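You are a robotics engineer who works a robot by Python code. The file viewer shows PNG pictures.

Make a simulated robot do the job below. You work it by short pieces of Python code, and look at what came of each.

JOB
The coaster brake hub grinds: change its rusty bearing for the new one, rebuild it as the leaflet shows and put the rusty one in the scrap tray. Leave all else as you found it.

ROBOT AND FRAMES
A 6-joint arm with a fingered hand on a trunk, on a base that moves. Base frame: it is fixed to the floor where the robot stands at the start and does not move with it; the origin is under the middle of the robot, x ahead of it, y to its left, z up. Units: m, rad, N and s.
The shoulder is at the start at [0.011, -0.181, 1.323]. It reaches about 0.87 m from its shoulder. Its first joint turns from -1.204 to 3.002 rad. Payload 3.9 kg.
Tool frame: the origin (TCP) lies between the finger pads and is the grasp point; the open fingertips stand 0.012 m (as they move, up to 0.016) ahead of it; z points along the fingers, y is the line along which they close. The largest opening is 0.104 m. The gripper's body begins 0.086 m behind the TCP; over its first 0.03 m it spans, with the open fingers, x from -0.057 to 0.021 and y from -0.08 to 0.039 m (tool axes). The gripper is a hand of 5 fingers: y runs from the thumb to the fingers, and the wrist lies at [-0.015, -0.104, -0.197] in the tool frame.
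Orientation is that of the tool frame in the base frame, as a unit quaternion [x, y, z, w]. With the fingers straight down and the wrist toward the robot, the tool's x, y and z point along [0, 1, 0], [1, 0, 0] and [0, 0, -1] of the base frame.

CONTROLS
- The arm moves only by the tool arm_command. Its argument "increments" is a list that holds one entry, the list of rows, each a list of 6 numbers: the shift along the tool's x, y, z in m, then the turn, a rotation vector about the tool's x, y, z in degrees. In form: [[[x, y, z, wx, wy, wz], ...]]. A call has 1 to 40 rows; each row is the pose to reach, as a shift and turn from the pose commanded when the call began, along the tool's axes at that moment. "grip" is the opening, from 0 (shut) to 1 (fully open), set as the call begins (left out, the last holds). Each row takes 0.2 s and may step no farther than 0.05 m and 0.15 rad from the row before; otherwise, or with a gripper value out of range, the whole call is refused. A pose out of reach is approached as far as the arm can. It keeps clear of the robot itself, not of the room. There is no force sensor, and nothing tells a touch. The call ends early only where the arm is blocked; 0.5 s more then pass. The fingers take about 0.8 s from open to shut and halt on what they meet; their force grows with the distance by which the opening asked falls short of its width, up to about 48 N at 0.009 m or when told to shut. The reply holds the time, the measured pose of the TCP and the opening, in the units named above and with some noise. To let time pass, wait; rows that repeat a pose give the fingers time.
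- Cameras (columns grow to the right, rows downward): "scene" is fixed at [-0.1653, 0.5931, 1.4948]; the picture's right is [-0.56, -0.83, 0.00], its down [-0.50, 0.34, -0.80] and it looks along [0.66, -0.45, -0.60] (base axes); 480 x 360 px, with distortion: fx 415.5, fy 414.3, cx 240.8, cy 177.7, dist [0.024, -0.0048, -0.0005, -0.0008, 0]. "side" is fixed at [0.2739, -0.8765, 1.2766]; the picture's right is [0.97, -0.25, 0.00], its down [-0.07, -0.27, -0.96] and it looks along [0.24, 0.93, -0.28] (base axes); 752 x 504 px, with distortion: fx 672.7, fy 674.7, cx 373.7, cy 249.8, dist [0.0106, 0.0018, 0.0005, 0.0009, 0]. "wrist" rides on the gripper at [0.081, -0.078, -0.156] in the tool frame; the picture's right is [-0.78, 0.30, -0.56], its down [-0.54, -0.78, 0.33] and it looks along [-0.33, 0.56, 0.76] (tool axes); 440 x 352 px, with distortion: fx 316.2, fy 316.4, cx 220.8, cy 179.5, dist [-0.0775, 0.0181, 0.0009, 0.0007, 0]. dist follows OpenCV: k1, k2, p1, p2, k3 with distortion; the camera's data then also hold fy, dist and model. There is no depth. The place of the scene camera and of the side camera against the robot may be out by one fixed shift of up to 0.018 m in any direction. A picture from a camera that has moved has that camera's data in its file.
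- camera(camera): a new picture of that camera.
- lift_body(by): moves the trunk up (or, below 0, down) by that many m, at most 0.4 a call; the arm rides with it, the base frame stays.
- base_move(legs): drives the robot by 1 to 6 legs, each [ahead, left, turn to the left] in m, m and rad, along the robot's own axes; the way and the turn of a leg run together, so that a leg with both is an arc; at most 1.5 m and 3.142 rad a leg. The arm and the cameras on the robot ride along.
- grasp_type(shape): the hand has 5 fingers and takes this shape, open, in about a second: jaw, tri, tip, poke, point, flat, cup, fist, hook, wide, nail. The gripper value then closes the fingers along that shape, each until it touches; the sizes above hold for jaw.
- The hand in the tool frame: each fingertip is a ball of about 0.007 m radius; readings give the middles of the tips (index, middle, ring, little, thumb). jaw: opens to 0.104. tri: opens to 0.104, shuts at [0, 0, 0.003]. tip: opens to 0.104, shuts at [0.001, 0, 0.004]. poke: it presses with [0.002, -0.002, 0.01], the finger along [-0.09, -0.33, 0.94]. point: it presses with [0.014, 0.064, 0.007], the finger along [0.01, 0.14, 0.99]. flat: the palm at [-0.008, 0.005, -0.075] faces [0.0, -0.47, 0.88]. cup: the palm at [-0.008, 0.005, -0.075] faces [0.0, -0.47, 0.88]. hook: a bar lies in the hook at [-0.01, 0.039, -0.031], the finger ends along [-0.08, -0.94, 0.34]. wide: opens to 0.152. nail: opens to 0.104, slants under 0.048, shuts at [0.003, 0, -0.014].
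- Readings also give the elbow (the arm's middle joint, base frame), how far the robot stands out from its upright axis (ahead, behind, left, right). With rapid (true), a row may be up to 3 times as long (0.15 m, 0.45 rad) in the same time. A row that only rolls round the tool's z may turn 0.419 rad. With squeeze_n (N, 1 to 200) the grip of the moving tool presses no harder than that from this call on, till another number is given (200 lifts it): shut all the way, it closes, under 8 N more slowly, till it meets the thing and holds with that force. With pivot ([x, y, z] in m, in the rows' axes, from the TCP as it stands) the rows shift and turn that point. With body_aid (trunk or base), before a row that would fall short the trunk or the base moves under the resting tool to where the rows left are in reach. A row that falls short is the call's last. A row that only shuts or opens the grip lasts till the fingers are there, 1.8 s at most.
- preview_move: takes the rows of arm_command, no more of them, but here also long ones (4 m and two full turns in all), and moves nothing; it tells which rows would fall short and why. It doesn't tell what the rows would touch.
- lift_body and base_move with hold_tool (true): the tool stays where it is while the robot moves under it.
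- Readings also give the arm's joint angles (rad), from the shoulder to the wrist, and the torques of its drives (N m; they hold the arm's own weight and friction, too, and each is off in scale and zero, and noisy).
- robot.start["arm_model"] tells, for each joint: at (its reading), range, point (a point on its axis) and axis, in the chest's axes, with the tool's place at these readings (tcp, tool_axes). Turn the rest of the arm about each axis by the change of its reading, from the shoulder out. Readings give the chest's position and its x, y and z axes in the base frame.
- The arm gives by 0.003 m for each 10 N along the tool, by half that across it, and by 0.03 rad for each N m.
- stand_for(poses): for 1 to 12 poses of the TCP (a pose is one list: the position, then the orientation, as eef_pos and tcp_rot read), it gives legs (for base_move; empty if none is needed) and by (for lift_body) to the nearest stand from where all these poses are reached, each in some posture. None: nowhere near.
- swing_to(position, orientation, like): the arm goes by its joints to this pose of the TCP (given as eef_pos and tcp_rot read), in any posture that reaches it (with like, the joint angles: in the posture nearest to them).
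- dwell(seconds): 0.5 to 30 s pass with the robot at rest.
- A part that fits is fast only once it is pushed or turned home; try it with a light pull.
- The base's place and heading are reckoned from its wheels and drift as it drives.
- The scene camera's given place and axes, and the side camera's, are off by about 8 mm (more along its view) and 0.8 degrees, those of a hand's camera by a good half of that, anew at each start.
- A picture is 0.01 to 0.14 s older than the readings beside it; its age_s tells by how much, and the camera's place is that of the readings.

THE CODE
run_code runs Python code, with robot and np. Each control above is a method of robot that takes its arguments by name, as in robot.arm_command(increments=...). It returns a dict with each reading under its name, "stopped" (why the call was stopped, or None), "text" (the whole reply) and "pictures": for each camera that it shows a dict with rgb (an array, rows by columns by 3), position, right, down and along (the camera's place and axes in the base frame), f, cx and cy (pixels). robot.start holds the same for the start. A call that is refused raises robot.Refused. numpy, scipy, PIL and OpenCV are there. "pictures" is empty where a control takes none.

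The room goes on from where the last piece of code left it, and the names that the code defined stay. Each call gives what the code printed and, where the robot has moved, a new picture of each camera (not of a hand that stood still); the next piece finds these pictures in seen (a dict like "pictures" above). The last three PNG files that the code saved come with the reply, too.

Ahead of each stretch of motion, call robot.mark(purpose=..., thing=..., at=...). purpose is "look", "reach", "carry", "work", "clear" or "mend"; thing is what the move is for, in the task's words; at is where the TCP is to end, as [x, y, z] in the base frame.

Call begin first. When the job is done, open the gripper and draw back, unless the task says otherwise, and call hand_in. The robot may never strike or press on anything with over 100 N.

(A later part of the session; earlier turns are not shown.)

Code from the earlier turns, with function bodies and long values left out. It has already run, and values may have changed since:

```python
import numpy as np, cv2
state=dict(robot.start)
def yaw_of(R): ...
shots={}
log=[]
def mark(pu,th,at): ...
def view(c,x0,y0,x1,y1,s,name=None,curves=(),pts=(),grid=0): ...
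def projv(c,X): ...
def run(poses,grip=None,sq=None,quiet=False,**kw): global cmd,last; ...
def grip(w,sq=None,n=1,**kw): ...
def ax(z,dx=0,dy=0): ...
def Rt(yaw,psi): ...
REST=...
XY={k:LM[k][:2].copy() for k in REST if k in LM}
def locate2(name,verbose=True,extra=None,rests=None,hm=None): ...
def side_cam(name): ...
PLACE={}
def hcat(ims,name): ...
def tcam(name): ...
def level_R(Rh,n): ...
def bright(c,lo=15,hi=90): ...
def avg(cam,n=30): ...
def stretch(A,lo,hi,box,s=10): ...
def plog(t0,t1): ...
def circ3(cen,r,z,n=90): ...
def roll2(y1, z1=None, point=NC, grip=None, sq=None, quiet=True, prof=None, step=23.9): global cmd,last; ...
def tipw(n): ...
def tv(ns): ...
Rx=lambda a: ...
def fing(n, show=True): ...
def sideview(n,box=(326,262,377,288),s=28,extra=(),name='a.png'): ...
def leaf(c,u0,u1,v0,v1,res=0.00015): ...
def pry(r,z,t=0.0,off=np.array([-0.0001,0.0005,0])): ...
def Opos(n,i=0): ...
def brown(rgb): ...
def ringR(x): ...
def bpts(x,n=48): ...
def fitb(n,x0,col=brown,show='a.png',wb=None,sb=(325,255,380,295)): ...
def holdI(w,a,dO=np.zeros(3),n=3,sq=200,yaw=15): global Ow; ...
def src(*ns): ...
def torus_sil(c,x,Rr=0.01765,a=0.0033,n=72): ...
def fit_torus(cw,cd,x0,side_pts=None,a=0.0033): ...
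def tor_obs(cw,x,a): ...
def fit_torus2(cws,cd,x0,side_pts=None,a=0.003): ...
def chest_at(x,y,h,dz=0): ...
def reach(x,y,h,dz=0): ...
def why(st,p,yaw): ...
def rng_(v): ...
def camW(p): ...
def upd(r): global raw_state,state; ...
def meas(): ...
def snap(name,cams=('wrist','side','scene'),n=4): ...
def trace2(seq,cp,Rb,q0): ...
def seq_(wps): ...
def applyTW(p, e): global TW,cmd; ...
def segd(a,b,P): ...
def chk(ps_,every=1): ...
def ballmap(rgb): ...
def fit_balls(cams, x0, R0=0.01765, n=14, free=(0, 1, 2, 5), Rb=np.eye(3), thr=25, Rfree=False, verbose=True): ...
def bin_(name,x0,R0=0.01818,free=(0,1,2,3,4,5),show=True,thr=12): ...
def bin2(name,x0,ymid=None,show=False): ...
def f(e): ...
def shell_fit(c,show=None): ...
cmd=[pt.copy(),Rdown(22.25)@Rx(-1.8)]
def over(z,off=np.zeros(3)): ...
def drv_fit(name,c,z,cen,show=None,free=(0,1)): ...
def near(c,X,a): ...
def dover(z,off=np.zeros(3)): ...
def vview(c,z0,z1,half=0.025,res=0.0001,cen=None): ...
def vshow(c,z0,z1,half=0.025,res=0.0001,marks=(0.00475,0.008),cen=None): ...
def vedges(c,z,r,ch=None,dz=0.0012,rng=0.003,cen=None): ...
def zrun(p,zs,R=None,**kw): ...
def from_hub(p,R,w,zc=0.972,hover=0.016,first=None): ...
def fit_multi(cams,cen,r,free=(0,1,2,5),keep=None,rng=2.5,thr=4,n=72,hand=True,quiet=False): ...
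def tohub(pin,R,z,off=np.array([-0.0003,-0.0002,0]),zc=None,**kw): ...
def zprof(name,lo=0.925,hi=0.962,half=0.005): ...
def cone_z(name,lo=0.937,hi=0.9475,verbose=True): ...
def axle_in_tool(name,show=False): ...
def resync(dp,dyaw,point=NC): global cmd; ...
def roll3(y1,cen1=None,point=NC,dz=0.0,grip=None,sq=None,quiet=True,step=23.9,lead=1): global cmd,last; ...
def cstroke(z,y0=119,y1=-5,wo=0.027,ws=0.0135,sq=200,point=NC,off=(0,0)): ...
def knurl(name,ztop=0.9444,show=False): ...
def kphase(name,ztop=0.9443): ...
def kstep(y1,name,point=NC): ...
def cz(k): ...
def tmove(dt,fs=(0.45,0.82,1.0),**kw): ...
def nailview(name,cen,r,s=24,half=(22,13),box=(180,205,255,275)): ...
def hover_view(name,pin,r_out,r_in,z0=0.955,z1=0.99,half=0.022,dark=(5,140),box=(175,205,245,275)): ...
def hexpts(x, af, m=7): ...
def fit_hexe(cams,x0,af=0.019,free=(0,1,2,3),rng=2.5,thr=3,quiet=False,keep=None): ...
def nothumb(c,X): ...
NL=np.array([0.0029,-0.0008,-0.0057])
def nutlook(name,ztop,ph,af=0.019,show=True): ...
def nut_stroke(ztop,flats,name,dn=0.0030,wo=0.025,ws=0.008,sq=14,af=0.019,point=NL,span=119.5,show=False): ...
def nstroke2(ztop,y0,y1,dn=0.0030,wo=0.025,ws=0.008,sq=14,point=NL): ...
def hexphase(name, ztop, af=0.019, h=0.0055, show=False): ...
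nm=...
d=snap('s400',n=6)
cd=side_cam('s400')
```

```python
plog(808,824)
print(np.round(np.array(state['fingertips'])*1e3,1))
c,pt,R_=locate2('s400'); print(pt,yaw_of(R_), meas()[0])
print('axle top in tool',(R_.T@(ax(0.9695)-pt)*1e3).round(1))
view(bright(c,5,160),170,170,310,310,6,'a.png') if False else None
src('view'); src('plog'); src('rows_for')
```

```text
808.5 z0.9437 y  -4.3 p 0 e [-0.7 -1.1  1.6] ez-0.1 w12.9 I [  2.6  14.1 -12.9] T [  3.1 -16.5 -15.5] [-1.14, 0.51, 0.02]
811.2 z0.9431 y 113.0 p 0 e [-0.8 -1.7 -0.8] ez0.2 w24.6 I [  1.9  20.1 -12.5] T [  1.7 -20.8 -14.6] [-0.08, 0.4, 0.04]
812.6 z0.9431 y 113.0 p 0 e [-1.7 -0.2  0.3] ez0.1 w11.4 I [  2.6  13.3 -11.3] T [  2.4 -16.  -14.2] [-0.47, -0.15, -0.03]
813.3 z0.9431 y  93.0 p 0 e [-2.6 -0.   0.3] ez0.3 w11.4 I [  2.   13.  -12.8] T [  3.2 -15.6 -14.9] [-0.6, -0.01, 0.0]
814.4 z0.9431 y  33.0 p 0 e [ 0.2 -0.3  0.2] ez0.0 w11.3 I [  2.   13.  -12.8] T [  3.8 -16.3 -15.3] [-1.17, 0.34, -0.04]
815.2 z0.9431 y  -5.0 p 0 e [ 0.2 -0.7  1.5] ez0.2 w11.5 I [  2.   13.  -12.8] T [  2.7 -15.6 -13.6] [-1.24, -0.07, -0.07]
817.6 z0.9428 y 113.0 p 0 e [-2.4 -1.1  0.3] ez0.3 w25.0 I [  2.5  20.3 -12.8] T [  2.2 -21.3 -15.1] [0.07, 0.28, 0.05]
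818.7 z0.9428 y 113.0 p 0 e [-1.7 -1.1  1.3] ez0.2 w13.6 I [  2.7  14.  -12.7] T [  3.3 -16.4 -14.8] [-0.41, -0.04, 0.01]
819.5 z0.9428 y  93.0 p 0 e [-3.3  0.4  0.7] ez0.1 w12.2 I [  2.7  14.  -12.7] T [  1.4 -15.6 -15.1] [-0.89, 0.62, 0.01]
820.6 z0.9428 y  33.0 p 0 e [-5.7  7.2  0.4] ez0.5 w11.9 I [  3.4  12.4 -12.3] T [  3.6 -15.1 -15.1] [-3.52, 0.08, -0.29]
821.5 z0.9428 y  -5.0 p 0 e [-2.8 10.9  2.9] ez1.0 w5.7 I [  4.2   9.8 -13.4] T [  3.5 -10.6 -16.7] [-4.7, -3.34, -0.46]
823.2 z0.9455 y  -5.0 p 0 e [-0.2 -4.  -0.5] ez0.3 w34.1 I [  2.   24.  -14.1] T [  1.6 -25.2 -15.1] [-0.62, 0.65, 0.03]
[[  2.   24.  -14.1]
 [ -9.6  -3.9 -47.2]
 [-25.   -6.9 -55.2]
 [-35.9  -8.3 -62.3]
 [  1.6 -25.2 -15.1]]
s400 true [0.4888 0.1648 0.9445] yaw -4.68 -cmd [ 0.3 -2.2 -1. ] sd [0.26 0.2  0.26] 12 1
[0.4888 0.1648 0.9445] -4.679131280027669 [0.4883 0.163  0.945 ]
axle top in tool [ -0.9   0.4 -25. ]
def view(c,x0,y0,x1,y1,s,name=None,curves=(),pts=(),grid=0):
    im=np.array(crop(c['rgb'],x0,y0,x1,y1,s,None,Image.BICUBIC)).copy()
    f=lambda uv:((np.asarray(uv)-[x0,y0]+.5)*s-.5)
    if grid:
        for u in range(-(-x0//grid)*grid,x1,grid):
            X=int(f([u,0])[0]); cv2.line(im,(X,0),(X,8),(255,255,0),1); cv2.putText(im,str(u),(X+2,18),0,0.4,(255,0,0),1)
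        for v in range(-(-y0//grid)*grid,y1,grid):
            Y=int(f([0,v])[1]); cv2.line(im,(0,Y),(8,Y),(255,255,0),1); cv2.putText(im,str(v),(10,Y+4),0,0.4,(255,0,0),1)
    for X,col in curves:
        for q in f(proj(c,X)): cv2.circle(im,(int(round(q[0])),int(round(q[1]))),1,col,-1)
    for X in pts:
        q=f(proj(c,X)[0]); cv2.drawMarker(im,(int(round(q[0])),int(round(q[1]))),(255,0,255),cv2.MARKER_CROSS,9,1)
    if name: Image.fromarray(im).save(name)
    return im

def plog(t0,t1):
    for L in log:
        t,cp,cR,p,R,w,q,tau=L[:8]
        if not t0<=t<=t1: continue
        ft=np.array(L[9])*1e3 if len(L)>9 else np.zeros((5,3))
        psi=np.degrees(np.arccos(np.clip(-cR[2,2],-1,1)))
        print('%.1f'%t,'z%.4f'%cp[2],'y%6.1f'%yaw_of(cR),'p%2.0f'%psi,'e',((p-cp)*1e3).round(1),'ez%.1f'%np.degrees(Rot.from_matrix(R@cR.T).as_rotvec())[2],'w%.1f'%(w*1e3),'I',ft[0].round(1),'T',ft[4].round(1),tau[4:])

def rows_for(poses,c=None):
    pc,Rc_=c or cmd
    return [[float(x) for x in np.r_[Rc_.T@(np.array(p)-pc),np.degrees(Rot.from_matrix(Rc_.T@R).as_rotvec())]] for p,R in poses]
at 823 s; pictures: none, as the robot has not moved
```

```python
print(PLACE)
print(XY,REST)
plog(140,330)
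```

```text
z0.4 w61.6 I [ 8.8 37.3  4.5] T [  0.5 -38.8   2.3] [-0.78, 1.01, 0.03]
216.2 z0.8294 y  60.2 p34 e [-0.5  0.9  0.7] ez0.5 w61.6 I [ 8.8 37.3  4.5] T [  0.5 -38.8   2.3] [-0.76, 0.99, 0.04]
217.3 z0.8294 y  60.2 p34 e [-0.6  0.4  0.7] ez0.4 w78.7 I [ 9.4 46.4  4.2] T [ -0.3 -46.8   2.9] [-0.76, 1.09, 0.03]
220.0 z0.9801 y  25.0 p 8 e [ 1.9  0.3 -0.6] ez0.1 w78.9 I [ 9.4 46.4  4.2] T [ -0.3 -46.8   2.9] [-0.47, 0.82, 0.05]
221.9 z0.9581 y  25.0 p 8 e [0.6 1.3 0. ] ez0.1 w63.0 I [-0.3 34.5 -8.4] T [ -0.1 -42.8   1.8] [-0.54, 1.05, 0.02]
223.8 z0.9230 y  25.0 p 8 e [ 1.9 -0.1  4.6] ez0.2 w50.6 I [ -0.8  33.  -12.5] T [  0.4 -32.6 -12.8] [-0.06, -0.02, 0.0]
225.0 z0.9748 y  20.0 p14 e [0.1 0.4 1. ] ez0.3 w50.6 I [ -0.8  33.  -12.5] T [  0.4 -32.6 -12.8] [-0.48, 0.88, 0.04]
228.1 z0.9518 y  -5.0 p55 e [ 0.2 -0.9  0.3] ez0.3 w33.8 I [ 0.1 22.5  4.4] T [  0.1 -24.3   2.8] [-0.6, 1.39, -0.06]
229.4 z0.9507 y  -5.0 p55 e [-0.2  0.4  0.4] ez0.4 w25.5 I [ 0.1 22.2  3.7] T [  0.1 -22.6   2.7] [-0.57, 1.3, -0.02]
230.6 z0.9507 y  -5.0 p55 e [ 1.4 -0.   1.4] ez0.4 w15.5 I [ 0.8 13.2  2.8] T [  1.  -13.9   1.6] [-0.6, 1.06, -0.04]
232.1 z0.9507 y  25.0 p55 e [-4.8  9.1  5.1] ez0.5 w10.8 I [3.  0.9 0.8] T [ 4.7 -4.5  0. ] [-3.14, 0.15, -0.38]
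233.7 z0.9507 y  25.0 p55 e [0.9 1.  0. ] ez0.0 w34.5 I [ 0.2 24.9  3.5] T [  1.1 -24.7   3.5] [-0.12, 1.03, -0.01]
236.2 z0.9750 y  -6.0 p 0 e [ 0.3  0.4 -1.4] ez0.3 w34.1 I [ 0.2 24.9  3.5] T [  1.1 -24.7   3.5] [-0.85, 0.87, -0.02]
239.1 z0.9750 y  -6.0 p 0 e [ 0.4  1.  -1.3] ez0.4 w26.7 I [  2.6  20.4 -14. ] T [  1.8 -21.2 -14.9] [-0.88, 0.79, 0.03]
241.2 z0.9418 y  -6.0 p 0 e [-0.3 -0.4 -0.4] ez0.3 w28.1 I [  1.8  21.1 -12.4] T [  1.7 -21.3 -14.7] [-0.89, 0.71, -0.01]
242.4 z0.9418 y  -6.0 p 0 e [-1.5 -0.5  2.7] ez0.2 w12.6 I [  3.4  13.3 -13. ] T [  2.1 -14.8 -14.2] [-0.66, 0.96, -0.06]
243.6 z0.9418 y  24.0 p 0 e [ 0.  -1.4  1.9] ez-0.1 w11.5 I [  4.3  12.9 -13.6] T [  2.1 -16.4 -14.2] [-0.1, 0.5, 0.04]
244.7 z0.9418 y 117.0 p 0 e [-0.2  0.4  2.1] ez0.1 w12.9 I [  4.3  12.9 -13.6] T [  2.1 -16.4 -14.2] [0.16, -0.12, 0.01]
247.1 z0.9425 y  -2.0 p 0 e [-0.  -0.4  0.2] ez0.1 w24.5 I [  3.9  20.  -14.6] T [  2.  -21.7 -15.3] [-0.81, 0.74, 0.0]
248.4 z0.9425 y  -2.0 p 0 e [ 1.2 -1.   0.8] ez0.4 w13.2 I [  3.   14.5 -12.5] T [  3.5 -15.6 -14.7] [-0.79, 0.31, 0.03]
249.9 z0.9425 y 117.4 p 0 e [-0.6 -0.1  1.9] ez0.1 w13.3 I [  3.2  13.4 -13.6] T [  3.5 -15.6 -14.7] [0.08, -0.24, -0.01]
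252.4 z0.9428 y  -2.0 p 0 e [ 0.2 -0.7  0.3] ez0.1 w25.5 I [  2.4  20.1 -13.5] T [  2.2 -20.9 -13.6] [-0.96, 0.94, 0.0]
253.7 z0.9428 y  -2.0 p 0 e [ 1.  -0.7  1.2] ez0.3 w13.3 I [  3.7  13.6 -12.8] T [  1.7 -16.2 -15.2] [-0.61, 0.32, -0.03]
255.2 z0.9428 y 117.4 p 0 e [-1.8 -0.5  0.4] ez0.2 w13.2 I [  2.7  13.5 -13.6] T [  3.  -16.6 -14.4] [0.15, 0.29, -0.02]
257.6 z0.9432 y  -2.0 p 0 e [0.4 0.1 0. ] ez-0.0 w24.7 I [  2.   20.  -13.5] T [  1.6 -19.8 -15.2] [-0.97, 0.73, -0.02]
259.0 z0.9432 y  -2.0 p 0 e [0.6 0.2 1.1] ez0.2 w13.9 I [  2.9  13.9 -14.2] T [  2.7 -16.3 -14.9] [-0.72, 0.4, -0.02]
260.4 z0.9432 y 117.4 p 0 e [-0.7  0.3  2.3] ez-0.1 w13.8 I [  2.9  13.9 -14.2] T [  2.7 -16.3 -14.9] [-0.04, 0.48, -0.06]
262.8 z0.9435 y  -2.0 p 0 e [ 0.1 -0.3  0.6] ez0.1 w24.9 I [  2.6  18.9 -14.2] T [  2.3 -21.  -15.2] [-0.95, 0.71, 0.01]
264.1 z0.9435 y  -2.0 p 0 e [ 1.  -0.9  1.9] ez0.3 w13.7 I [  2.4  13.6 -13.9] T [  3.2 -16.3 -15.4] [-0.61, 0.79, 0.02]
265.6 z0.9435 y 117.4 p 0 e [ 0.3 -0.1  1.2] ez0.1 w13.6 I [  3.   13.1 -14.7] T [  3.2 -16.3 -15.4] [-0.05, 0.43, -0.05]
268.0 z0.9441 y  -2.0 p 0 e [ 1.2 -0.5  1.6] ez0.2 w25.2 I [  1.4  20.4 -14. ] T [  1.6 -20.8 -14.8] [-0.95, 0.71, 0.0]
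269.6 z0.9441 y  -2.0 p 0 e [1.5 0.2 1.8] ez0.5 w14.2 I [  2.9  14.7 -14.8] T [  1.9 -15.1 -15.7] [-0.59, 0.78, 0.01]
271.1 z0.9441 y 117.4 p 0 e [-0.3 -1.5  0.9] ez0.1 w14.2 I [  2.9  14.7 -14.8] T [  3.9 -16.2 -15.4] [0.25, 0.08, 0.0]
273.5 z0.9445 y  -2.0 p 0 e [-1.1 -0.2  2.1] ez0.0 w24.3 I [  1.5  20.1 -13.1] T [  1.8 -19.2 -14.7] [-0.82, 0.74, 0.0]
274.8 z0.9445 y  -2.0 p 0 e [0.3 0.7 1.1] ez0.2 w13.6 I [  3.5  13.8 -13.4] T [  2.2 -15.  -15.2] [-0.64, 0.48, -0.01]
276.5 z0.9445 y 117.4 p 0 e [ 0.1 -0.3  2.1] ez0.1 w13.5 I [  4.1  14.2 -13.3] T [  2.7 -16.6 -15.1] [-0.03, -0.31, 0.01]
278.8 z0.9448 y  -2.0 p 0 e [-1.1 -1.3 -0.6] ez-0.2 w24.7 I [  3.2  20.  -14. ] T [  2.7 -20.5 -14.9] [-0.9, 0.95, 0.04]
280.1 z0.9448 y  -2.0 p 0 e [-0.1  0.1  1.4] ez0.1 w13.8 I [  3.6  14.2 -13.5] T [  3.2 -16.3 -14.6] [-0.81, 0.35, -0.02]
281.6 z0.9448 y 117.4 p 0 e [-0.2 -0.3  1.8] ez0.3 w13.1 I [  5.   13.  -13.9] T [  3.2 -16.3 -14.6] [0.2, -0.46, 0.06]
284.1 z0.9451 y  -2.0 p 0 e [ 0.9 -0.6  0.8] ez0.1 w24.8 I [  2.7  19.6 -14.6] T [  2.2 -20.8 -15.7] [-0.81, 0.94, 0.04]
285.4 z0.9451 y  -2.0 p 0 e [ 0.  -0.1  1. ] ez0.1 w13.4 I [  3.9  14.5 -12.9] T [  2.6 -15.9 -15.1] [-0.76, 0.28, -0.02]
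286.9 z0.9491 y 117.4 p 0 e [-1.  -0.1 -3.5] ez0.2 w11.8 I [  3.2  13.1 -13.3] T [  4.6 -15.6 -13.4] [0.15, 0.59, 0.03]
288.8 z0.9455 y  -2.0 p 0 e [ 0.  -0.8  0.3] ez0.2 w24.7 I [  2.3  20.  -12.8] T [  2.1 -20.8 -14.8] [-0.95, 0.71, 0.04]
290.2 z0.9455 y  -2.0 p 0 e [0.1 0.8 1.4] ez0.2 w14.1 I [  3.3  13.5 -14.1] T [  3.1 -16.  -15.6] [-0.68, 0.61, 0.0]
291.8 z0.9495 y 117.4 p 0 e [-1.6  0.1 -2.5] ez0.4 w13.1 I [  3.   13.9 -13. ] T [  3.1 -16.  -15.6] [-0.03, 0.11, 0.08]
294.1 z0.9458 y  -2.0 p 0 e [-0.3 -0.3 -1.2] ez0.2 w25.5 I [  2.2  19.7 -14.5] T [  1.9 -21.3 -13.8] [-0.94, 0.94, 0.02]
295.5 z0.9458 y  -2.0 p 0 e [-0.4  0.3  0.7] ez0.2 w14.4 I [  3.9  14.1 -13.8] T [  3.  -15.9 -14.5] [-0.58, 0.85, 0.07]
297.2 z0.9498 y 117.4 p 0 e [-1.1  0.2 -3.7] ez0.4 w13.1 I [  2.7  12.8 -12.8] T [  4.4 -15.7 -14.2] [0.38, 0.54, 0.06]
298.9 z0.9461 y  -2.0 p 0 e [-0.6  0.3 -0.3] ez-0.1 w24.9 I [  3.5  20.9 -13.2] T [  1.8 -20.  -15.6] [-0.86, 0.73, -0.02]
300.3 z0.9461 y  -2.0 p 0 e [ 0.4 -0.  -0.2] ez0.1 w13.9 I [  3.9  14.1 -12.7] T [  3.9 -16.  -14.6] [-0.51, 0.27, 0.0]
302.8 z0.9501 y 117.4 p 0 e [-0.8 -0.3 -0. ] ez-0.1 w12.3 I [  4.1  12.6 -13. ] T [  4.  -15.5 -13.9] [-0.01, -0.16, 0.06]
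305.1 z0.9465 y  -2.0 p 0 e [-0.2 -0.2 -0.5] ez0.2 w25.2 I [  1.5  20.  -12.5] T [  1.7 -20.8 -14.6] [-0.93, 0.94, 0.04]
306.7 z0.9465 y  -2.0 p 0 e [-0.9 -0.5  0. ] ez0.1 w13.7 I [  2.7  14.1 -13.1] T [  3.4 -16.4 -14.7] [-0.68, 0.46, 0.01]
308.4 z0.9505 y 117.4 p 0 e [-2.4 -0.  -1.8] ez0.0 w13.4 I [  2.7  13.  -14.1] T [  3.1 -15.4 -13.7] [0.15, 0.14, 0.07]
310.2 z0.9468 y  -2.0 p 0 e [ 0.9  1.8 -0.5] ez0.0 w24.7 I [  2.3  20.1 -13.1] T [  2.  -19.4 -14.3] [-0.97, 0.71, -0.01]
311.5 z0.9468 y  -2.0 p 0 e [ 0.7  1.7 -0.1] ez0.3 w14.2 I [  3.2  14.4 -14.2] T [  2.9 -15.4 -14.5] [-0.59, 0.54, 0.02]
313.3 z0.9508 y 117.4 p 0 e [-1.7  0.7 -1.7] ez0.2 w13.2 I [  2.8  12.6 -13.8] T [  3.2 -16.1 -13.5] [0.0, 0.73, -0.04]
314.9 z0.9471 y  -2.0 p 0 e [-0.8  1.2  0.2] ez0.0 w25.0 I [  2.4  18.9 -14.6] T [  2.  -21.1 -15.6] [-0.96, 0.73, 0.03]
316.5 z0.9471 y  -2.0 p 0 e [-1.1  0.5  0.6] ez0.2 w13.1 I [  2.5  15.  -13. ] T [  3.2 -15.8 -15.3] [-0.65, 0.29, 0.0]
318.2 z0.9511 y 117.4 p 0 e [-1.3  0.3 -2.1] ez0.3 w12.7 I [  2.6  12.8 -13. ] T [  3.6 -16.6 -15.1] [0.06, 0.58, 0.03]
318.8 z0.9551 y 117.4 p 0 e [-0.8  1.3 -0.8] ez0.2 w12.6 I [  2.6  12.8 -13. ] T [  4.4 -16.1 -13.6] [0.14, 0.9, -0.02]
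320.0 z0.9771 y 110.0 p 0 e [-1.6  1.  -0.4] ez0.2 w12.1 I [  2.6  12.8 -13. ] T [  3.1 -15.6 -13.7] [0.02, 0.4, -0.02]
324.1 z0.8345 y  20.0 p 0 e [ 4.   0.5 -0.9] ez0.2 w12.1 I [  2.6  12.8 -13. ] T [  3.1 -15.6 -13.7] [-0.74, 0.84, 0.01]
324.7 z0.8264 y  20.0 p 0 e [ 2.7  0.7 -0.3] ez0.3 w12.1 I [  2.6  12.8 -13. ] T [  3.1 -15.6 -13.7] [-0.81, 0.97, 0.03]
325.6 z0.8179 y  20.0 p 0 e [1.9 1.  1.1] ez0.3 w12.1 I [  2.6  12.8 -13. ] T [  2.2 -16.5 -13.8] [-0.71, 0.57, -0.03]
326.9 z0.8179 y  20.0 p 0 e [ 3.1  0.3 -0. ] ez0.2 w26.2 I [  2.2  20.  -13.4] T [  1.5 -20.6 -15.1] [-0.72, 0.94, 0.01]
327.8 z0.8479 y  20.0 p 0 e [ 1.8  1.8 -0.7] ez0.3 w26.2 I [  2.2  20.  -13.4] T [  1.5 -20.6 -15.1] [-0.69, 0.79, -0.03]
at 823 s; pictures: none, as the robot has not moved
```

```python
for k,v in PLACE.items(): print(k,v)
print(XY); print(REST)
plog(328,372)
```

```text
0.    ],
       [ 0.9397,  0.342 ,  0.    ],
       [ 0.    ,  0.    , -1.    ]])], 'yaw': np.float64(19.999999999999996)}
blue ring {'rest': 'R3', 'cmd': [array([ 0.618 , -0.1408,  0.8161]), array([[-0.342 ,  0.9397,  0.    ],
       [ 0.9397,  0.342 ,  0.    ],
       [ 0.    ,  0.    , -1.    ]])], 'yaw': np.float64(19.999999999999996)}
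sprocket {'rest': 'R1', 'cmd': [array([0.5638, 0.0436, 0.8294]), array([[-0.7369,  0.4955,  0.4599],
       [ 0.3777,  0.8659, -0.3279],
       [-0.5607, -0.0679, -0.8252]])]}
locknut {'rest': 'r6', 'cmd': [array([ 0.5447, -0.2507,  0.8179]), array([[-0.342 ,  0.9397,  0.    ],
       [ 0.9397,  0.342 ,  0.    ],
       [ 0.    ,  0.    , -1.    ]])], 'yaw': np.float64(19.999999999999996), 'true': array([ 0.5482, -0.2487,  0.8189])}
black washer {'rest': 'r1', 'cmd': [array([0.4689, 0.0308, 0.8153]), array([[-0.342 ,  0.9397,  0.    ],
       [ 0.9397,  0.342 ,  0.    ],
       [ 0.    ,  0.    , -1.    ]])], 'yaw': np.float64(19.999999999999996), 'true': array([0.4699, 0.0317, 0.8148])}
cone {'rest': 'r5', 'cmd': [array([ 0.5298, -0.1961,  0.8262]), array([[-0.342 ,  0.9397,  0.    ],
       [ 0.9397,  0.342 ,  0.    ],
       [ 0.    ,  0.    , -1.    ]])], 'yaw': np.float64(19.999999999999996), 'true': array([ 0.5324, -0.1941,  0.8265]), 'inh': array([ 0.004 , -0.0014, -0.0102])}
spacer {'rest': 'R1', 'cmd': [array([0.5693, 0.0442, 0.8248]), array([[-0.3407,  0.9397, -0.0298],
       [ 0.9361,  0.342 ,  0.0819],
       [ 0.0872,  0.    , -0.9962]])], 'yaw': np.float64(19.999999999999996), 'true': array([0.5714, 0.0446, 0.8236]), 'R': array([[-0.3407,  0.9397, -0.0298],
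       [ 0.9361,  0.342 ,  0.0819],
       [ 0.0872,  0.    , -0.9962]])}
dust cap {'rest': 'R4', 'cmd': [array([ 0.6379, -0.2169,  0.8162]), array([[-0.3401,  0.9397, -0.0358],
       [ 0.9345,  0.342 ,  0.0982],
       [ 0.1045,  0.    , -0.9945]])], 'yaw': np.float64(19.999999999999996), 'true': array([ 0.6396, -0.2151,  0.8168]), 'R': array([[-0.3401,  0.9397, -0.0358],
       [ 0.9345,  0.342 ,  0.0982],
       [ 0.1045,  0.    , -0.9945]])}
driver {'rest': 'L4', 'cmd': [array([0.5111, 0.2969, 0.8411]), array([[-0.421 ,  0.9063, -0.0368],
       [ 0.9029,  0.4226,  0.079 ],
       [ 0.0872,  0.    , -0.9962]])], 'yaw': np.float64(25.0), 'true': array([0.5108, 0.2969, 0.842 ]), 'R': array([[-0.421 ,  0.9063, -0.0368],
       [ 0.9029,  0.4226,  0.079 ],
       [ 0.0872,  0.    , -0.9962]])}
{'r1': array([0.4676, 0.0356]), 'r2': array([ 0.483 , -0.0211]), 'r3': array([ 0.4985, -0.0783]), 'r4': array([ 0.5138, -0.1353]), 'r5': array([ 0.5298, -0.1911]), 'r6': array([ 0.5453, -0.2477]), 'R1': array([0.5681, 0.0458]), 'R2': array([ 0.5944, -0.0501]), 'R4': array([ 0.6393, -0.2138]), 'L1': array([0.4537, 0.5001]), 'L2': array([0.4721, 0.4332]), 'L3': array([0.4904, 0.3657]), 'Ls1': array([0.3528, 0.4724]), 'Ls2': array([0.3897, 0.338 ]), 'R3': array([ 0.6175, -0.1369]), 'L4': array([0.5091, 0.2987])}
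{'r1': [np.float64(0.009823652218779214), np.float64(0.01180346188108662), 0.0036, 0.0135], 'r2': [np.float64(0.009266977339469311), np.float64(0.011470131068088344), np.float64(0.004006710577283642), np.float64(0.022682273951709575)], 'r3': [np.float64(0.010468716606418623), np.float64(0.011877715798914137), np.float64(0.005788073528316606), np.float64(0.016749029626891527)], 'r4': [np.float64(0.011017427473981456), np.float64(0.011923371323919643), 0.0036, 0.0138], 'r5': [np.float64(0.005638405244232729), np.float64(0.01207018046776101), np.float64(0.0035009238662242316), np.float64(0.025104730876422423)], 'r6': [np.float64(0.008468412179267434), np.float64(0.011309285401871047), np.float64(0.0038750311730527255), np.float64(0.017417546793800788)], 'R1': [np.float64(0.026281791796302814), np.float64(0.017811724118729715), np.float64(0.014214066738572692), np.float64(0.02122069324046859)], 'R2': [np.float64(0.023728410588752982), np.float64(0.01133619646301711), np.float64(0.014731180938278823), np.float64(0.02511742955511357)], 'R3': [np.float64(0.01867370349610395), np.float64(0.013678166357121876), np.float64(0.01656297101546511), np.float64(0.015112601506922032)], 'R4': [np.float64(0.02584531254690416), np.float64(0.011772146799221507), np.float64(0.015618030207045825), np.float64(0.014382450602920952)], 'L1': [np.float64(0.019944760350151577), np.float64(0.011206535966420334), np.float64(0.016969867632940318), np.float64(0.015037271163844684)], 'L2': [np.float64(0.006597822786263895), np.float64(0.010934541701964395), np.float64(0.0036374764212145647), np.float64(0.02509475376265111)], 'L3': [np.float64(0.0202624051687616), np.float64(0.011636115275966157), np.float64(0.013463045982148049), np.float64(0.018660283910642825)], 'L4': [np.float64(0.008537628873630791),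 np.float64(0.011180181741431872), np.float64(0.003646853670030613), np.float64(0.02398376596390352)], 'Ls1': [np.float64(0.007407407541117059), np.float64(0.01110195408451009), np.float64(0.004045891082154143), np.float64(0.023386916443421526)], 'Ls2': [np.float64(0.008299846698320595), np.float64(0.011485197354851024), np.float64(0.0037624065553974128), np.float64(0.014208322386130536)]}
331.0 z0.9530 y  20.0 p 3 e [0.8 1.9 1.1] ez0.4 w19.4 I [  3.2  16.7 -14.6] T [  4.  -17.9 -15. ] [-0.64, 0.9, 0.03]
332.2 z0.9383 y  20.0 p 3 e [ 0.2 -0.3 -0.3] ez0.5 w19.4 I [  3.2  16.7 -14.6] T [  4.  -17.9 -15. ] [-0.69, 1.0, 0.03]
333.3 z0.9383 y  20.0 p 3 e [ 0.3 -0.1 -0.6] ez0.4 w14.9 I [  3.   15.  -12.9] T [  2.6 -16.3 -15.6] [-0.51, 0.38, -0.01]
334.3 z0.9463 y  20.0 p 3 e [ 0.8  0.3 -0.9] ez0.4 w14.5 I [  3.   15.  -12.9] T [  2.  -15.6 -14.7] [-0.33, 0.93, 0.06]
337.0 z0.8280 y  20.0 p 0 e [ 0.6  1.5 -1.7] ez0.4 w14.5 I [  3.   15.  -12.9] T [  2.3 -16.1 -14.5] [-0.89, 0.97, 0.04]
338.0 z0.8153 y  20.0 p 0 e [-0.8  0.  -0.5] ez0.3 w14.6 I [  3.   15.  -12.9] T [  2.3 -16.1 -14.5] [-0.74, 0.86, 0.0]
339.4 z0.8153 y  20.0 p 0 e [-0.5 -0.1 -0.6] ez0.3 w24.8 I [  2.4  19.7 -14.6] T [  3.5 -21.  -15.4] [-0.81, 0.9, 0.02]
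340.2 z0.8453 y  20.0 p 0 e [ 0.6  0.2 -0.7] ez0.5 w24.8 I [  2.4  19.7 -14.6] T [  3.5 -21.  -15.4] [-0.74, 0.78, 0.04]
342.6 z0.9741 y  -0.0 p40 e [ 0.4  0.  -1.1] ez0.0 w24.8 I [  2.4  19.7 -14.6] T [  3.5 -21.  -15.4] [-0.59, 1.3, 0.0]
345.4 z0.9417 y -15.0 p55 e [ 0.  -0.7 -0.4] ez0.2 w33.0 I [-0.2 26.1  5.7] T [ -0.2 -25.8   2.8] [-0.74, 1.36, -0.02]
346.3 z0.9425 y -15.0 p55 e [-0.9  0.1  0.3] ez0.3 w28.1 I [-0.4 22.   3.4] T [  0.3 -23.4   2.7] [-0.65, 1.24, 0.02]
347.4 z0.9425 y -15.0 p55 e [-0.1  0.2  0.5] ez0.2 w21.0 I [-0.1 16.1  4.3] T [  0.2 -16.7   2.4] [-0.6, 0.77, -0.03]
349.2 z0.9425 y  20.0 p55 e [-0.9  3.   1.2] ez0.4 w20.0 I [ 0.9 15.5  4.1] T [  0.  -16.5   2.2] [-0.74, 0.49, -0.15]
350.5 z0.9425 y  20.0 p55 e [-0.4  0.6 -0.5] ez0.2 w37.7 I [-0.7 24.6  4.1] T [ -0.2 -26.3   3.2] [-0.18, 1.11, -0.01]
352.9 z0.9810 y  -6.0 p 0 e [ 1.1  1.  -1.5] ez0.2 w37.7 I [-0.7 24.6  4.1] T [ -0.2 -26.3   3.2] [-0.8, 0.92, -0.03]
355.5 z0.9446 y  -6.0 p 0 e [-0.4  0.5 -0.3] ez0.2 w35.1 I [ 8.4 24.   4.1] T [ -0.5 -25.3   3. ] [-0.99, 0.81, 0.0]
357.1 z0.9446 y  -6.0 p 0 e [ 1.1 -0.3 -0.9] ez0.1 w20.8 I [ 9.3 14.8  3.6] T [ -0.1 -17.8   2.1] [-0.69, 0.15, 0.01]
358.9 z0.9446 y 119.0 p 0 e [-5.5 -0.5 -0.3] ez0.2 w19.4 I [ 8.  12.8  3.1] T [  8.2 -13.1   2.6] [-0.59, 1.79, -0.25]
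361.5 z0.9449 y  -6.0 p 0 e [0.9 1.5 0.1] ez0.1 w34.4 I [ 9.4 24.1  3.5] T [  0.9 -24.5   3.5] [-0.99, 0.68, 0.0]
362.8 z0.9449 y  -6.0 p 0 e [-0.3  0.2 -0.5] ez0.3 w22.4 I [ 7.8 15.9  3.5] T [  0.7 -16.7   1.2] [-1.05, 0.57, 0.0]
364.6 z0.9449 y 119.0 p 0 e [-3.6 -2.6  0.1] ez0.4 w20.1 I [ 7.7 14.3  2.6] T [  6.3 -13.6   2.1] [-0.47, 2.72, -0.33]
367.1 z0.9453 y  -6.0 p 0 e [-0.3 -0.5 -0.5] ez0.0 w33.1 I [ 8.6 23.6  4.1] T [  1.1 -25.3   3.2] [-0.91, 0.81, 0.02]
368.5 z0.9453 y  -6.0 p 0 e [ 0.9  0.6 -0.6] ez0.2 w19.4 I [ 8.8 16.1  4. ] T [ -0.2 -17.    3.3] [-1.06, 0.57, 0.0]
370.2 z0.9453 y 119.0 p 0 e [-4.9 -3.  -0.7] ez0.4 w18.7 I [ 9.2 13.   3.1] T [  4.7 -12.4   1.8] [-0.31, 3.19, -0.29]
at 823 s; pictures: none, as the robot has not moved
```

```python
plog(140,217.5)
```

```text
140.7 z0.8145 y  20.0 p 0 e [ 2.   1.5 -0.5] ez0.4 w33.8 I [  2.7  23.7 -12.9] T [  1.9 -25.2 -15.4] [-0.86, 0.89, 0.02]
144.1 z0.9750 y  20.0 p 0 e [ 0.3  1.6 -0.4] ez0.4 w47.3 I [  1.4  31.5 -14.1] T [  0.4 -30.7 -14.3] [-0.73, 0.89, 0.0]
145.8 z0.9211 y  20.0 p 6 e [ 1.1 -0.7  3.2] ez0.0 w47.3 I [  1.4  31.5 -14.1] T [  0.4 -30.7 -14.3] [0.35, 0.19, 0.06]
147.2 z0.9211 y  20.0 p 6 e [ 0.5 -0.2  2.5] ez0.0 w34.8 I [  1.8  24.  -14. ] T [  1.3 -25.3 -14.7] [0.13, 0.27, 0.0]
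148.5 z0.9321 y  20.0 p 6 e [-0.   0.3  0.5] ez0.2 w24.9 I [  3.   16.5 -15.3] T [  2.2 -19.8 -16.8] [-0.45, 0.07, 0.01]
149.9 z0.9321 y  20.0 p 6 e [-0.6  0.4  0.9] ez0.2 w45.6 I [  0.9  30.2 -14.1] T [  0.6 -31.3 -14.8] [-0.66, 0.91, 0.02]
151.1 z0.9319 y  -5.0 p 6 e [-1.6  1.3 -0.4] ez-0.2 w45.6 I [  0.9  30.2 -14.1] T [  0.6 -31.3 -14.8] [-0.95, 0.92, 0.05]
152.2 z0.9199 y  -5.0 p 6 e [ 0.8 -3.1  4.3] ez-0.1 w45.6 I [  0.9  30.2 -14.1] T [  0.6 -31.3 -14.8] [0.09, 0.59, 0.02]
153.7 z0.9199 y  -5.0 p 6 e [ 0.9 -2.9  4.3] ez-0.1 w33.7 I [  1.3  23.  -14. ] T [  2.2 -27.3 -15.6] [0.32, 0.53, 0.05]
155.0 z0.9309 y  -5.0 p 6 e [ 1.1  1.3 -0.3] ez0.1 w26.9 I [  3.1  19.1 -15. ] T [  2.2 -18.5 -15.5] [-0.6, 0.25, -0.02]
156.3 z0.9309 y  -5.0 p 6 e [ 0.6  1.4 -0.2] ez0.1 w44.6 I [  1.2  30.1 -13.7] T [  1.5 -30.3 -14.8] [-0.88, 0.84, 0.01]
158.0 z0.9850 y  20.0 p 0 e [ 0.1 -0.4  0.9] ez0.3 w44.6 I [  1.2  30.1 -13.7] T [  1.5 -30.3 -14.8] [-0.6, 1.06, 0.01]
160.4 z0.9297 y  19.0 p 6 e [1.1 1.6 1.3] ez0.2 w90.3 I [ 0.5 47.1  5.6] T [ -0.9 -52.    2.8] [-0.74, 0.8, -0.03]
161.8 z0.9297 y  19.0 p 6 e [-0.9 -0.2 -6.3] ez0.2 w51.7 I [ 1.4 34.8  4.2] T [ -1.6 -35.    4.5] [-0.34, 3.13, 0.19]
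162.7 z0.9337 y  19.0 p 6 e [-0.3 -1.  -6.8] ez0.2 w58.4 I [ 0.4 37.9  4.1] T [ -2.  -35.4   2.6] [-0.44, 3.06, 0.23]
164.2 z0.9367 y  19.0 p 6 e [-2.   0.4 -0.7] ez0.3 w43.5 I [ 0.4 29.6  2.5] T [  0.5 -27.2   1.7] [-0.16, 1.66, 0.11]
165.0 z0.9367 y  19.0 p 6 e [-0.9  0.8 -0.3] ez0.2 w56.7 I [-0.3 37.6  3.9] T [  1.1 -34.5   1.5] [-0.7, 1.02, 0.01]
165.8 z0.9367 y  19.0 p 6 e [-0.9  0.8 -0.3] ez0.3 w64.9 I [-0.5 41.3  4.1] T [ -0.5 -39.1   3.2] [-0.69, 0.98, 0.02]
167.1 z0.9367 y  19.0 p 6 e [-0.9  0.8 -0.2] ez0.2 w87.2 I [ 0.  51.3  4.3] T [ -0.3 -51.6   4. ] [-0.64, 0.89, 0.02]
168.7 z0.9539 y  27.4 p37 e [ 0.2 -0.9  0.6] ez-0.1 w87.6 I [ 0.  51.3  4.3] T [ -0.3 -51.6   4. ] [-0.36, 0.91, 0.03]
171.0 z0.9539 y  27.4 p37 e [ 0.5 -0.8  0.7] ez-0.2 w46.8 I [  1.   30.9 -13.6] T [  1.1 -31.5 -14.3] [-0.3, 1.03, -0.01]
172.5 z0.9346 y  27.4 p37 e [0.4 1.5 1.6] ez-0.1 w47.0 I [  1.   30.9 -13.6] T [  1.1 -31.5 -14.3] [-0.31, 0.98, 0.01]
174.0 z0.9346 y  27.4 p37 e [-0.2  0.   0.5] ez-0.0 w34.7 I [  2.2  25.  -14.2] T [  2.  -26.1 -14.9] [-0.22, 0.75, -0.03]
175.0 z0.9386 y  27.4 p37 e [ 0.8 -0.3  1.3] ez-0.2 w33.9 I [  2.2  25.  -14.2] T [  0.9 -26.  -15.2] [-0.29, 1.05, -0.02]
177.1 z0.9790 y  20.0 p 0 e [ 0.2 -0.1  0.6] ez0.2 w34.1 I [  2.2  25.  -14.2] T [  0.9 -26.  -15.2] [-0.59, 0.81, -0.02]
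179.9 z0.8380 y  20.0 p 0 e [2.  1.2 0.9] ez0.4 w33.9 I [  2.2  25.  -14.2] T [  0.9 -26.4 -13.5] [-0.79, 1.02, 0.06]
181.2 z0.8161 y  20.0 p 0 e [ 1.9 -0.4  0.5] ez0.3 w33.7 I [  2.2  25.  -14.2] T [  0.9 -26.4 -13.5] [-0.62, 0.98, -0.01]
182.6 z0.8161 y  20.0 p 0 e [ 1.8 -0.2  0.5] ez0.3 w44.1 I [  1.5  30.1 -14.4] T [  0.8 -31.3 -13.9] [-0.68, 0.93, 0.0]
183.3 z0.8461 y  20.0 p 0 e [ 0.9 -0.9  0.2] ez0.3 w44.3 I [  1.5  30.1 -14.4] T [  0.8 -31.3 -13.9] [-0.64, 0.87, -0.01]
185.7 z0.9888 y  15.0 p17 e [1.6 0.4 0.6] ez0.3 w87.9 I [ 0.  50.3  4.2] T [  0.7 -50.9   3.3] [-0.47, 1.09, 0.03]
188.1 z0.9362 y  17.7 p19 e [ 1.  -0.2  0.3] ez-0.0 w89.2 I [-0.3 46.   5.8] T [  0.7 -49.1   3.5] [-0.63, 0.93, 0.02]
191.0 z0.9362 y  17.7 p19 e [-0.4 -0.4  1.9] ez-0.0 w78.9 I [ 0.  43.7  5.8] T [ -0.3 -36.4   2.3] [-0.56, 1.06, 0.0]
194.4 z0.9870 y  17.7 p 0 e [-1.5  1.   2. ] ez0.1 w51.1 I [-0.2 40.5  3.3] T [  0.4 -21.8   3.2] [-0.74, 1.01, 0.04]
198.5 z0.9339 y  64.7 p14 e [-0.9 -0.2  1.1] ez0.2 w77.2 I [ 0.3 46.3  3.8] T [ -0.2 -48.1   2.7] [-0.27, 0.78, -0.01]
200.1 z0.9339 y  64.7 p14 e [ 0.9 -0.2  1.6] ez0.3 w49.9 I [ 1.4 28.   3.2] T [ -0.7 -34.2   2.9] [-0.01, 0.62, 0.03]
201.4 z0.9339 y  64.7 p14 e [0.7 0.1 1. ] ez0.3 w64.3 I [ 0.6 38.   4.3] T [  0.2 -39.3   4.4] [-0.15, 0.68, 0.01]
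202.4 z0.9379 y  64.7 p14 e [0.  0.  0.7] ez0.2 w64.1 I [ 0.6 38.   4.3] T [  0.2 -39.3   4.4] [-0.19, 0.63, 0.01]
204.1 z0.9715 y  65.0 p40 e [ 0.3  1.  -1.7] ez0.0 w84.2 I [ 0.5 48.8  3.6] T [ -0.2 -50.6   2.9] [0.08, 0.35, 0.01]
206.3 z0.9467 y  65.0 p38 e [ 0.9 -0.4  0.3] ez0.4 w75.6 I [ 7.9 45.1  4.4] T [  0.4 -45.5   3. ] [0.17, 0.27, -0.03]
207.5 z0.9467 y  65.0 p38 e [ 1.1 -0.5  0.3] ez0.4 w61.7 I [ 8.4 39.3  4. ] T [  0.5 -38.8   2.3] [0.17, 0.31, -0.01]
208.4 z0.9467 y  65.0 p38 e [ 0.9 -0.6  0.1] ez0.4 w61.6 I [ 8.4 39.3  4. ] T [  0.5 -38.8   2.3] [0.16, 0.39, -0.03]
209.6 z0.9579 y  63.9 p25 e [ 0.7  0.3 -1. ] ez0.3 w62.7 I [ 9.3 37.8  4.1] T [  0.5 -38.8   2.3] [0.05, 0.51, -0.02]
211.9 z0.9624 y  61.1 p18 e [ 0.3  0.4 -0. ] ez0.4 w61.1 I [ 8.8 37.3  4.5] T [  0.5 -38.8   2.3] [-0.53, 0.88, 0.05]
214.8 z0.8457 y  60.7 p27 e [1.9 1.6 0.2] ez0.4 w61.6 I [ 8.8 37.3  4.5] T [  0.5 -38.8   2.3] [-0.78, 1.01, 0.03]
216.2 z0.8294 y  60.2 p34 e [-0.5  0.9  0.7] ez0.5 w61.6 I [ 8.8 37.3  4.5] T [  0.5 -38.8   2.3] [-0.76, 0.99, 0.04]
217.3 z0.8294 y  60.2 p34 e [-0.6  0.4  0.7] ez0.4 w78.7 I [ 9.4 46.4  4.2] T [ -0.3 -46.8   2.9] [-0.76, 1.09, 0.03]
at 823 s; pictures: none, as the robot has not moved
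```

```python
for L in log:
    t,cp,cR,p,R,w=L[:6]
    if abs(cp[0]-0.6379)<0.002 and abs(cp[1]+0.2169)<0.002: print('cap',t)
    if abs(cp[0]-0.5693)<0.002 and abs(cp[1]-0.0442)<0.002: print('spacer',t)
for k in PLACE: print(k, PLACE[k]['rest'], PLACE[k]['cmd'][0], PLACE[k].get('true'))
print(sorted(shots.keys(), key=lambda s:(len(s),s))[:260])
```

```text
spacer 498.4
spacer 499.2
spacer 500.5
cap 511.9
cap 512.9
cap 513.3
cap 514.4
cap 515.3
axle nut r2 [ 0.4814 -0.0229  0.8328] None
washer r4 [ 0.5134 -0.137   0.8145] None
blue ring R3 [ 0.618  -0.1408  0.8161] None
sprocket R1 [0.5638 0.0436 0.8294] None
locknut r6 [ 0.5447 -0.2507  0.8179] [ 0.5482 -0.2487  0.8189]
black washer r1 [0.4689 0.0308 0.8153] [0.4699 0.0317 0.8148]
cone r5 [ 0.5298 -0.1961  0.8262] [ 0.5324 -0.1941  0.8265]
spacer R1 [0.5693 0.0442 0.8248] [0.5714 0.0446 0.8236]
dust cap R4 [ 0.6379 -0.2169  0.8162] [ 0.6396 -0.2151  0.8168]
driver L4 [0.5111 0.2969 0.8411] [0.5108 0.2969 0.842 ]
['c0', 'c1', 'c2', 'c3', 'c4', 'c5', 'c6', 'c7', 'c8', 'c9', 'k0', 'k1', 'k2', 'k3', 'k4', 'n0', 'n1', 'n2', 'n3', 'n4', 'n5', 'n6', 'n7', 'n8', 'n9', 's1', 's2', 's3', 's4', 's5', 's6', 's7', 's8', 's9', 'c10', 'c11', 'c12', 'c3a', 'c3b', 'n10', 'n11', 'n12', 's10', 's11', 's12', 's13', 's14', 's15', 's16', 's17', 's18', 's19', 's20', 's21', 's22', 's23', 's24', 's25', 's26', 's27', 's28', 's29', 's30', 's31', 's32', 's33', 's34', 's35', 's36', 's37', 's38', 's39', 's40', 's41', 's42', 's43', 's44', 's45', 's46', 's47', 's48', 's49', 's50', 's51', 's52', 's53', 's54', 's55', 's56', 's57', 's58', 's59', 's60', 's61', 's62', 's63', 's64', 's65', 's66', 's67', 's68', 's69', 's70', 's71', 's72', 's73', 's74', 's75', 's76', 's77', 's78', 's79', 's80', 's81', 's82', 's83', 's84', 's85', 's86', 's87', 's88', 's89',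 's90', 's91', 's92', 's93', 's94', 's95', 's96', 's97', 's98', 's99', 'tmp', 'c12o', 'c13o', 's100', 's101', 's102', 's103', 's104', 's105', 's106', 's107', 's108', 's109', 's110', 's111', 's112', 's113', 's114', 's115', 's116', 's117', 's118', 's119', 's120', 's121', 's122', 's123', 's124', 's125', 's126', 's127', 's128', 's129', 's130', 's131', 's132', 's133', 's134', 's135', 's136', 's137', 's138', 's139', 's140', 's141', 's142', 's143', 's144', 's145', 's146', 's147', 's148', 's149', 's150', 's151', 's152', 's153', 's154', 's155', 's156', 's157', 's158', 's159', 's160', 's161', 's162', 's163', 's164', 's165', 's166', 's167', 's168', 's169', 's170', 's171', 's172', 's173', 's174', 's175', 's176', 's177', 's178', 's179', 's180', 's181', 's182', 's183', 's184', 's185', 's186', 's187', 's188', 's189', 's190', 's191', 's192', 's193', 's194', 's195', 's196', 's197', 's198', 's199', 's200', 's201', 's202', 's203', 's204', 's205', 's206', 's207', 's208', 's209', 's210', 's211', 's212', 's213', 's214', 's215', 's216', 's217', 's218', 's219', 's220', 's221', 's222', 's223', 's400']
at 823 s; pictures: none, as the robot has not moved
```

```python
plog(484,516)
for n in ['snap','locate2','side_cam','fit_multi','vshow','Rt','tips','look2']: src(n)
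```

```text
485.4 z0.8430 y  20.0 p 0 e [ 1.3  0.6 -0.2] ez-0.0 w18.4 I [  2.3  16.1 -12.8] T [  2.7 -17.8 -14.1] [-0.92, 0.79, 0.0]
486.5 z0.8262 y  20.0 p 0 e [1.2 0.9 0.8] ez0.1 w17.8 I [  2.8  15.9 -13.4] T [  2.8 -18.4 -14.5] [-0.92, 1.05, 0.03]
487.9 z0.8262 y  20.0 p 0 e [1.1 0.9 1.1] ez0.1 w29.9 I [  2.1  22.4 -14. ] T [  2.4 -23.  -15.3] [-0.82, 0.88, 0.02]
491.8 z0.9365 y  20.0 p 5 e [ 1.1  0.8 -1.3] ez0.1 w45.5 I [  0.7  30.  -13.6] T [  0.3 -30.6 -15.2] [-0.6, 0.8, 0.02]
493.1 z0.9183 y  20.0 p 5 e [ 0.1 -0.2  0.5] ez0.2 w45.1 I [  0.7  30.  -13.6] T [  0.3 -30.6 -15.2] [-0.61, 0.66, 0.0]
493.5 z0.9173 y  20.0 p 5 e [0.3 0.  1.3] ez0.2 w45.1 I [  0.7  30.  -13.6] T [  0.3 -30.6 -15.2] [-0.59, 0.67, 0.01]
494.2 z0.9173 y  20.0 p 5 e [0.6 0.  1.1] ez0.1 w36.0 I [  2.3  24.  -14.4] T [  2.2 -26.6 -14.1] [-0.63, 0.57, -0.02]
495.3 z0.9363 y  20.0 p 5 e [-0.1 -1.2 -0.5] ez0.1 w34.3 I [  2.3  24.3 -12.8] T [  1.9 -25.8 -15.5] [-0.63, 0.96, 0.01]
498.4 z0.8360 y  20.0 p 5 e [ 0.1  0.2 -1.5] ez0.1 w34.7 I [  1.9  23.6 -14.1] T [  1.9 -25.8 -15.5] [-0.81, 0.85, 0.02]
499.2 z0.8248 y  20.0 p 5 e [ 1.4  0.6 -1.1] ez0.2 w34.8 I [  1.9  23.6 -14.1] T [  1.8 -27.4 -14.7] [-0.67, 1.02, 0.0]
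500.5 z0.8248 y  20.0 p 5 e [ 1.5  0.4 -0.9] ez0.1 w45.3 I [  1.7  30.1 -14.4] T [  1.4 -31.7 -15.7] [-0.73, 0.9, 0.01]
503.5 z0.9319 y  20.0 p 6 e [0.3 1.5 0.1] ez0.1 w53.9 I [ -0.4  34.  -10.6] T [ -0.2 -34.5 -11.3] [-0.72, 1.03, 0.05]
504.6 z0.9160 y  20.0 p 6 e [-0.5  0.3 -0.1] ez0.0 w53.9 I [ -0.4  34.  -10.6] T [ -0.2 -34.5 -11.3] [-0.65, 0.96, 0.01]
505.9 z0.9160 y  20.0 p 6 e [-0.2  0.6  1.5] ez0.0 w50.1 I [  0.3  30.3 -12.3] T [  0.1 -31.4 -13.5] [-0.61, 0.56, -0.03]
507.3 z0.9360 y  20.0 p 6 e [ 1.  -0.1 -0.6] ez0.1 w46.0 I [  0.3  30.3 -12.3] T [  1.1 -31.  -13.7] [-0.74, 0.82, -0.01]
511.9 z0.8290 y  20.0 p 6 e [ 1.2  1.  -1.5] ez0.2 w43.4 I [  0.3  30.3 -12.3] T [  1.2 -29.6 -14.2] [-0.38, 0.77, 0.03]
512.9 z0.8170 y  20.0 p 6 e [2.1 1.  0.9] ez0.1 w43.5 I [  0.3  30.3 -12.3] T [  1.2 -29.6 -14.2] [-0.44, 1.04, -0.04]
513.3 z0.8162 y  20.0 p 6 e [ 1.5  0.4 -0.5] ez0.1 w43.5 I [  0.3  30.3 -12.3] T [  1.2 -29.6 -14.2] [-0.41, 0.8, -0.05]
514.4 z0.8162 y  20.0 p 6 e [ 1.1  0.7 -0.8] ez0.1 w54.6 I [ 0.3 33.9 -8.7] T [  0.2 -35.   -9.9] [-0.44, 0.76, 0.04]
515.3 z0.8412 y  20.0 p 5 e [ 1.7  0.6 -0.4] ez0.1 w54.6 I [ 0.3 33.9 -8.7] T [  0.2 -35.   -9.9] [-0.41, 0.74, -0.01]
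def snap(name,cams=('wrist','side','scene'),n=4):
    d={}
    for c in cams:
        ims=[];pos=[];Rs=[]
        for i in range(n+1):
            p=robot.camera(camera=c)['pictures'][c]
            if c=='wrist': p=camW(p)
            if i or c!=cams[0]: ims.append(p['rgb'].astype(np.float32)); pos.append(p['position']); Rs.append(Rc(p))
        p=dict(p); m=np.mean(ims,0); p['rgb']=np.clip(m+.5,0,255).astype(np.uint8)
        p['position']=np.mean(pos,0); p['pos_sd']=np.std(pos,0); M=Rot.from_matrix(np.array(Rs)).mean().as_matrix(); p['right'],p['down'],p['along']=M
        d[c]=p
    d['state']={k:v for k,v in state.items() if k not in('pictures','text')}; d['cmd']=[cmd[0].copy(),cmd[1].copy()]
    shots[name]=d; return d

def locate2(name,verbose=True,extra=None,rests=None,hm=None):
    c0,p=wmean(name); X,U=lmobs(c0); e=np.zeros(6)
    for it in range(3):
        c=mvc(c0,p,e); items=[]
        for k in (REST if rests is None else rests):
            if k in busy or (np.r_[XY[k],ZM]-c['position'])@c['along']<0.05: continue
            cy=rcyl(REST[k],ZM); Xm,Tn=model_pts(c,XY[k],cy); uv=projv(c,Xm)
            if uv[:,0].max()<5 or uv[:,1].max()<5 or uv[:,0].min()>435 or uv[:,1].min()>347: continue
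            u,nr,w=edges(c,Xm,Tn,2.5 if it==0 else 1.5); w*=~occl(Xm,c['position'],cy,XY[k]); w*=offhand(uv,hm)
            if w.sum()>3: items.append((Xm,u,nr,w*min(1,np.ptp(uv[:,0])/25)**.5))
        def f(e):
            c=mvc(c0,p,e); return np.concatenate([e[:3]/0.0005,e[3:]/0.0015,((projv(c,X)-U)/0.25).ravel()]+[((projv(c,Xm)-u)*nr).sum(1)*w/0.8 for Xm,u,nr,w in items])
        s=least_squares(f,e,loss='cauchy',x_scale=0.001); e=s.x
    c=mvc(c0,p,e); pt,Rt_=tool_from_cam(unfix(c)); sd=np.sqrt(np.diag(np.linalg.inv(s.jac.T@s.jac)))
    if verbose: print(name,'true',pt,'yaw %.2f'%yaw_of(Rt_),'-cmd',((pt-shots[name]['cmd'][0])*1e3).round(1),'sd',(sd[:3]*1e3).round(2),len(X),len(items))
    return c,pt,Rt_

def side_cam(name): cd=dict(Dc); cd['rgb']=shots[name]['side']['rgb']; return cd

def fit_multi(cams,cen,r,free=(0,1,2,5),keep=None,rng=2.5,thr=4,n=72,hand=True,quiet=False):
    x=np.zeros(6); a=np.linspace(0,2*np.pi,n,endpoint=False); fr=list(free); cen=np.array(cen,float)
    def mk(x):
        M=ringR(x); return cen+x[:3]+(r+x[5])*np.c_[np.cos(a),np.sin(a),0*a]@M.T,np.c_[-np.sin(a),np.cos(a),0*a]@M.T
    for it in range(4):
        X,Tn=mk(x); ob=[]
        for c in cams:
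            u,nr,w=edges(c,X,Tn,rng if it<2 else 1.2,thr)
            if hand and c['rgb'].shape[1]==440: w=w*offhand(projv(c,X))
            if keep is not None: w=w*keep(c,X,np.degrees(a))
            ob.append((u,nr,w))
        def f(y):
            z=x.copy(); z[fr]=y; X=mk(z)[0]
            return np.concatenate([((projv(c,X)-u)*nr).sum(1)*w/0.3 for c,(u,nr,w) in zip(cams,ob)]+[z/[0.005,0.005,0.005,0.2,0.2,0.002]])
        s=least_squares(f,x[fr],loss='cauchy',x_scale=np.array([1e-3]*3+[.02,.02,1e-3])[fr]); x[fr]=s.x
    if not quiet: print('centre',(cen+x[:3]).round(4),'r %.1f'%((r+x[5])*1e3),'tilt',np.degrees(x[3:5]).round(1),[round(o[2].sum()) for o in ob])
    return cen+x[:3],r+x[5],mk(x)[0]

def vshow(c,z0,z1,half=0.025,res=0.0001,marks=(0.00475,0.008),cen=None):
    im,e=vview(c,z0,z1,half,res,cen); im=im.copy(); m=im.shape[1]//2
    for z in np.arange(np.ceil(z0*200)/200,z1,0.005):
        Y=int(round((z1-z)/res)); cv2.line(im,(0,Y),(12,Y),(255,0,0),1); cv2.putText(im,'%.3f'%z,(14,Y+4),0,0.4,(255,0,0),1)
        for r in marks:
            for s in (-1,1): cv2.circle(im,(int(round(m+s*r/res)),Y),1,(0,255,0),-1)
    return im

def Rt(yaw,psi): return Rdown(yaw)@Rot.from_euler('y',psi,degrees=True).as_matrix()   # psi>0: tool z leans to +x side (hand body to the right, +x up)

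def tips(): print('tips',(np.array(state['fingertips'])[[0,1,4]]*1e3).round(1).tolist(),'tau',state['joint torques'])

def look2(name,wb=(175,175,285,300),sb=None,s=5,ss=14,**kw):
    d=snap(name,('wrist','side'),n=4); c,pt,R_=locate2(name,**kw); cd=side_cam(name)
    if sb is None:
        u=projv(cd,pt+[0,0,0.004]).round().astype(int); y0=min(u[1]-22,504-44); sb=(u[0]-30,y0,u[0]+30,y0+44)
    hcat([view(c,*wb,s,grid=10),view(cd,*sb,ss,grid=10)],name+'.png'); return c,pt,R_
at 823 s; pictures: none, as the robot has not moved
```

```python
R=Rt(20,5); pe=np.array([0.6379,-0.2165,0.8162])
mark('reach','dust cap',pe)
from_hub(pe,R,0.056,zc=0.976,hover=0.016)
d=snap('s401',n=6); c,pt,R_=locate2('s401'); cd=side_cam('s401')
g=np.r_[XY['R4'],0.8241]
t=fit_multi([c],g,0.0264,free=(0,1)); t2=fit_multi([cd],g,0.0264,free=(0,1,5))
print('cap in tool',(R_.T@(t[0]-pt)*1e3).round(1))
u=projv(cd,g).round().astype(int); uw=projv(c,g).round().astype(int)
hcat([view(bright(c,5,200),uw[0]-65,uw[1]-65,uw[0]+65,uw[1]+65,5,curves=[(t[2],(255,0,0))]),view(cd,u[0]-50,u[1]-50,u[0]+50,u[1]+35,7,curves=[(t2[2],(255,0,0))])],'a.png')
hcat([vshow(side_cam(s),0.915,0.975,half=0.03,res=0.0001,marks=(0.0095,0.011)) for s in ('s401','s79')],'b.png')
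```

```text
t827.2 [ 0.6375 -0.2201  0.8315] yaw 20.0 err [-0.4 -3.6 -0.7] [-0.02  0.05  0.03] w55.9 I [-0.3 35.3 -8.4] T [ -0.5 -35.9  -9.4] 
s401 true [ 0.6382 -0.2194  0.8313] yaw 20.12 -cmd [ 0.3 -2.9 -0.9] sd [0.5 0.5 0.5] 0 0
centre [ 0.6371 -0.2154  0.8241] r 26.4 tilt [0. 0.] [29]
centre [ 0.6392 -0.2162  0.8241] r 26.2 tilt [0. 0.] [60]
cap in tool [3.5 0.4 7.6]
at 827 s; pictures: scene, wrist, side, a.png, b.png
```

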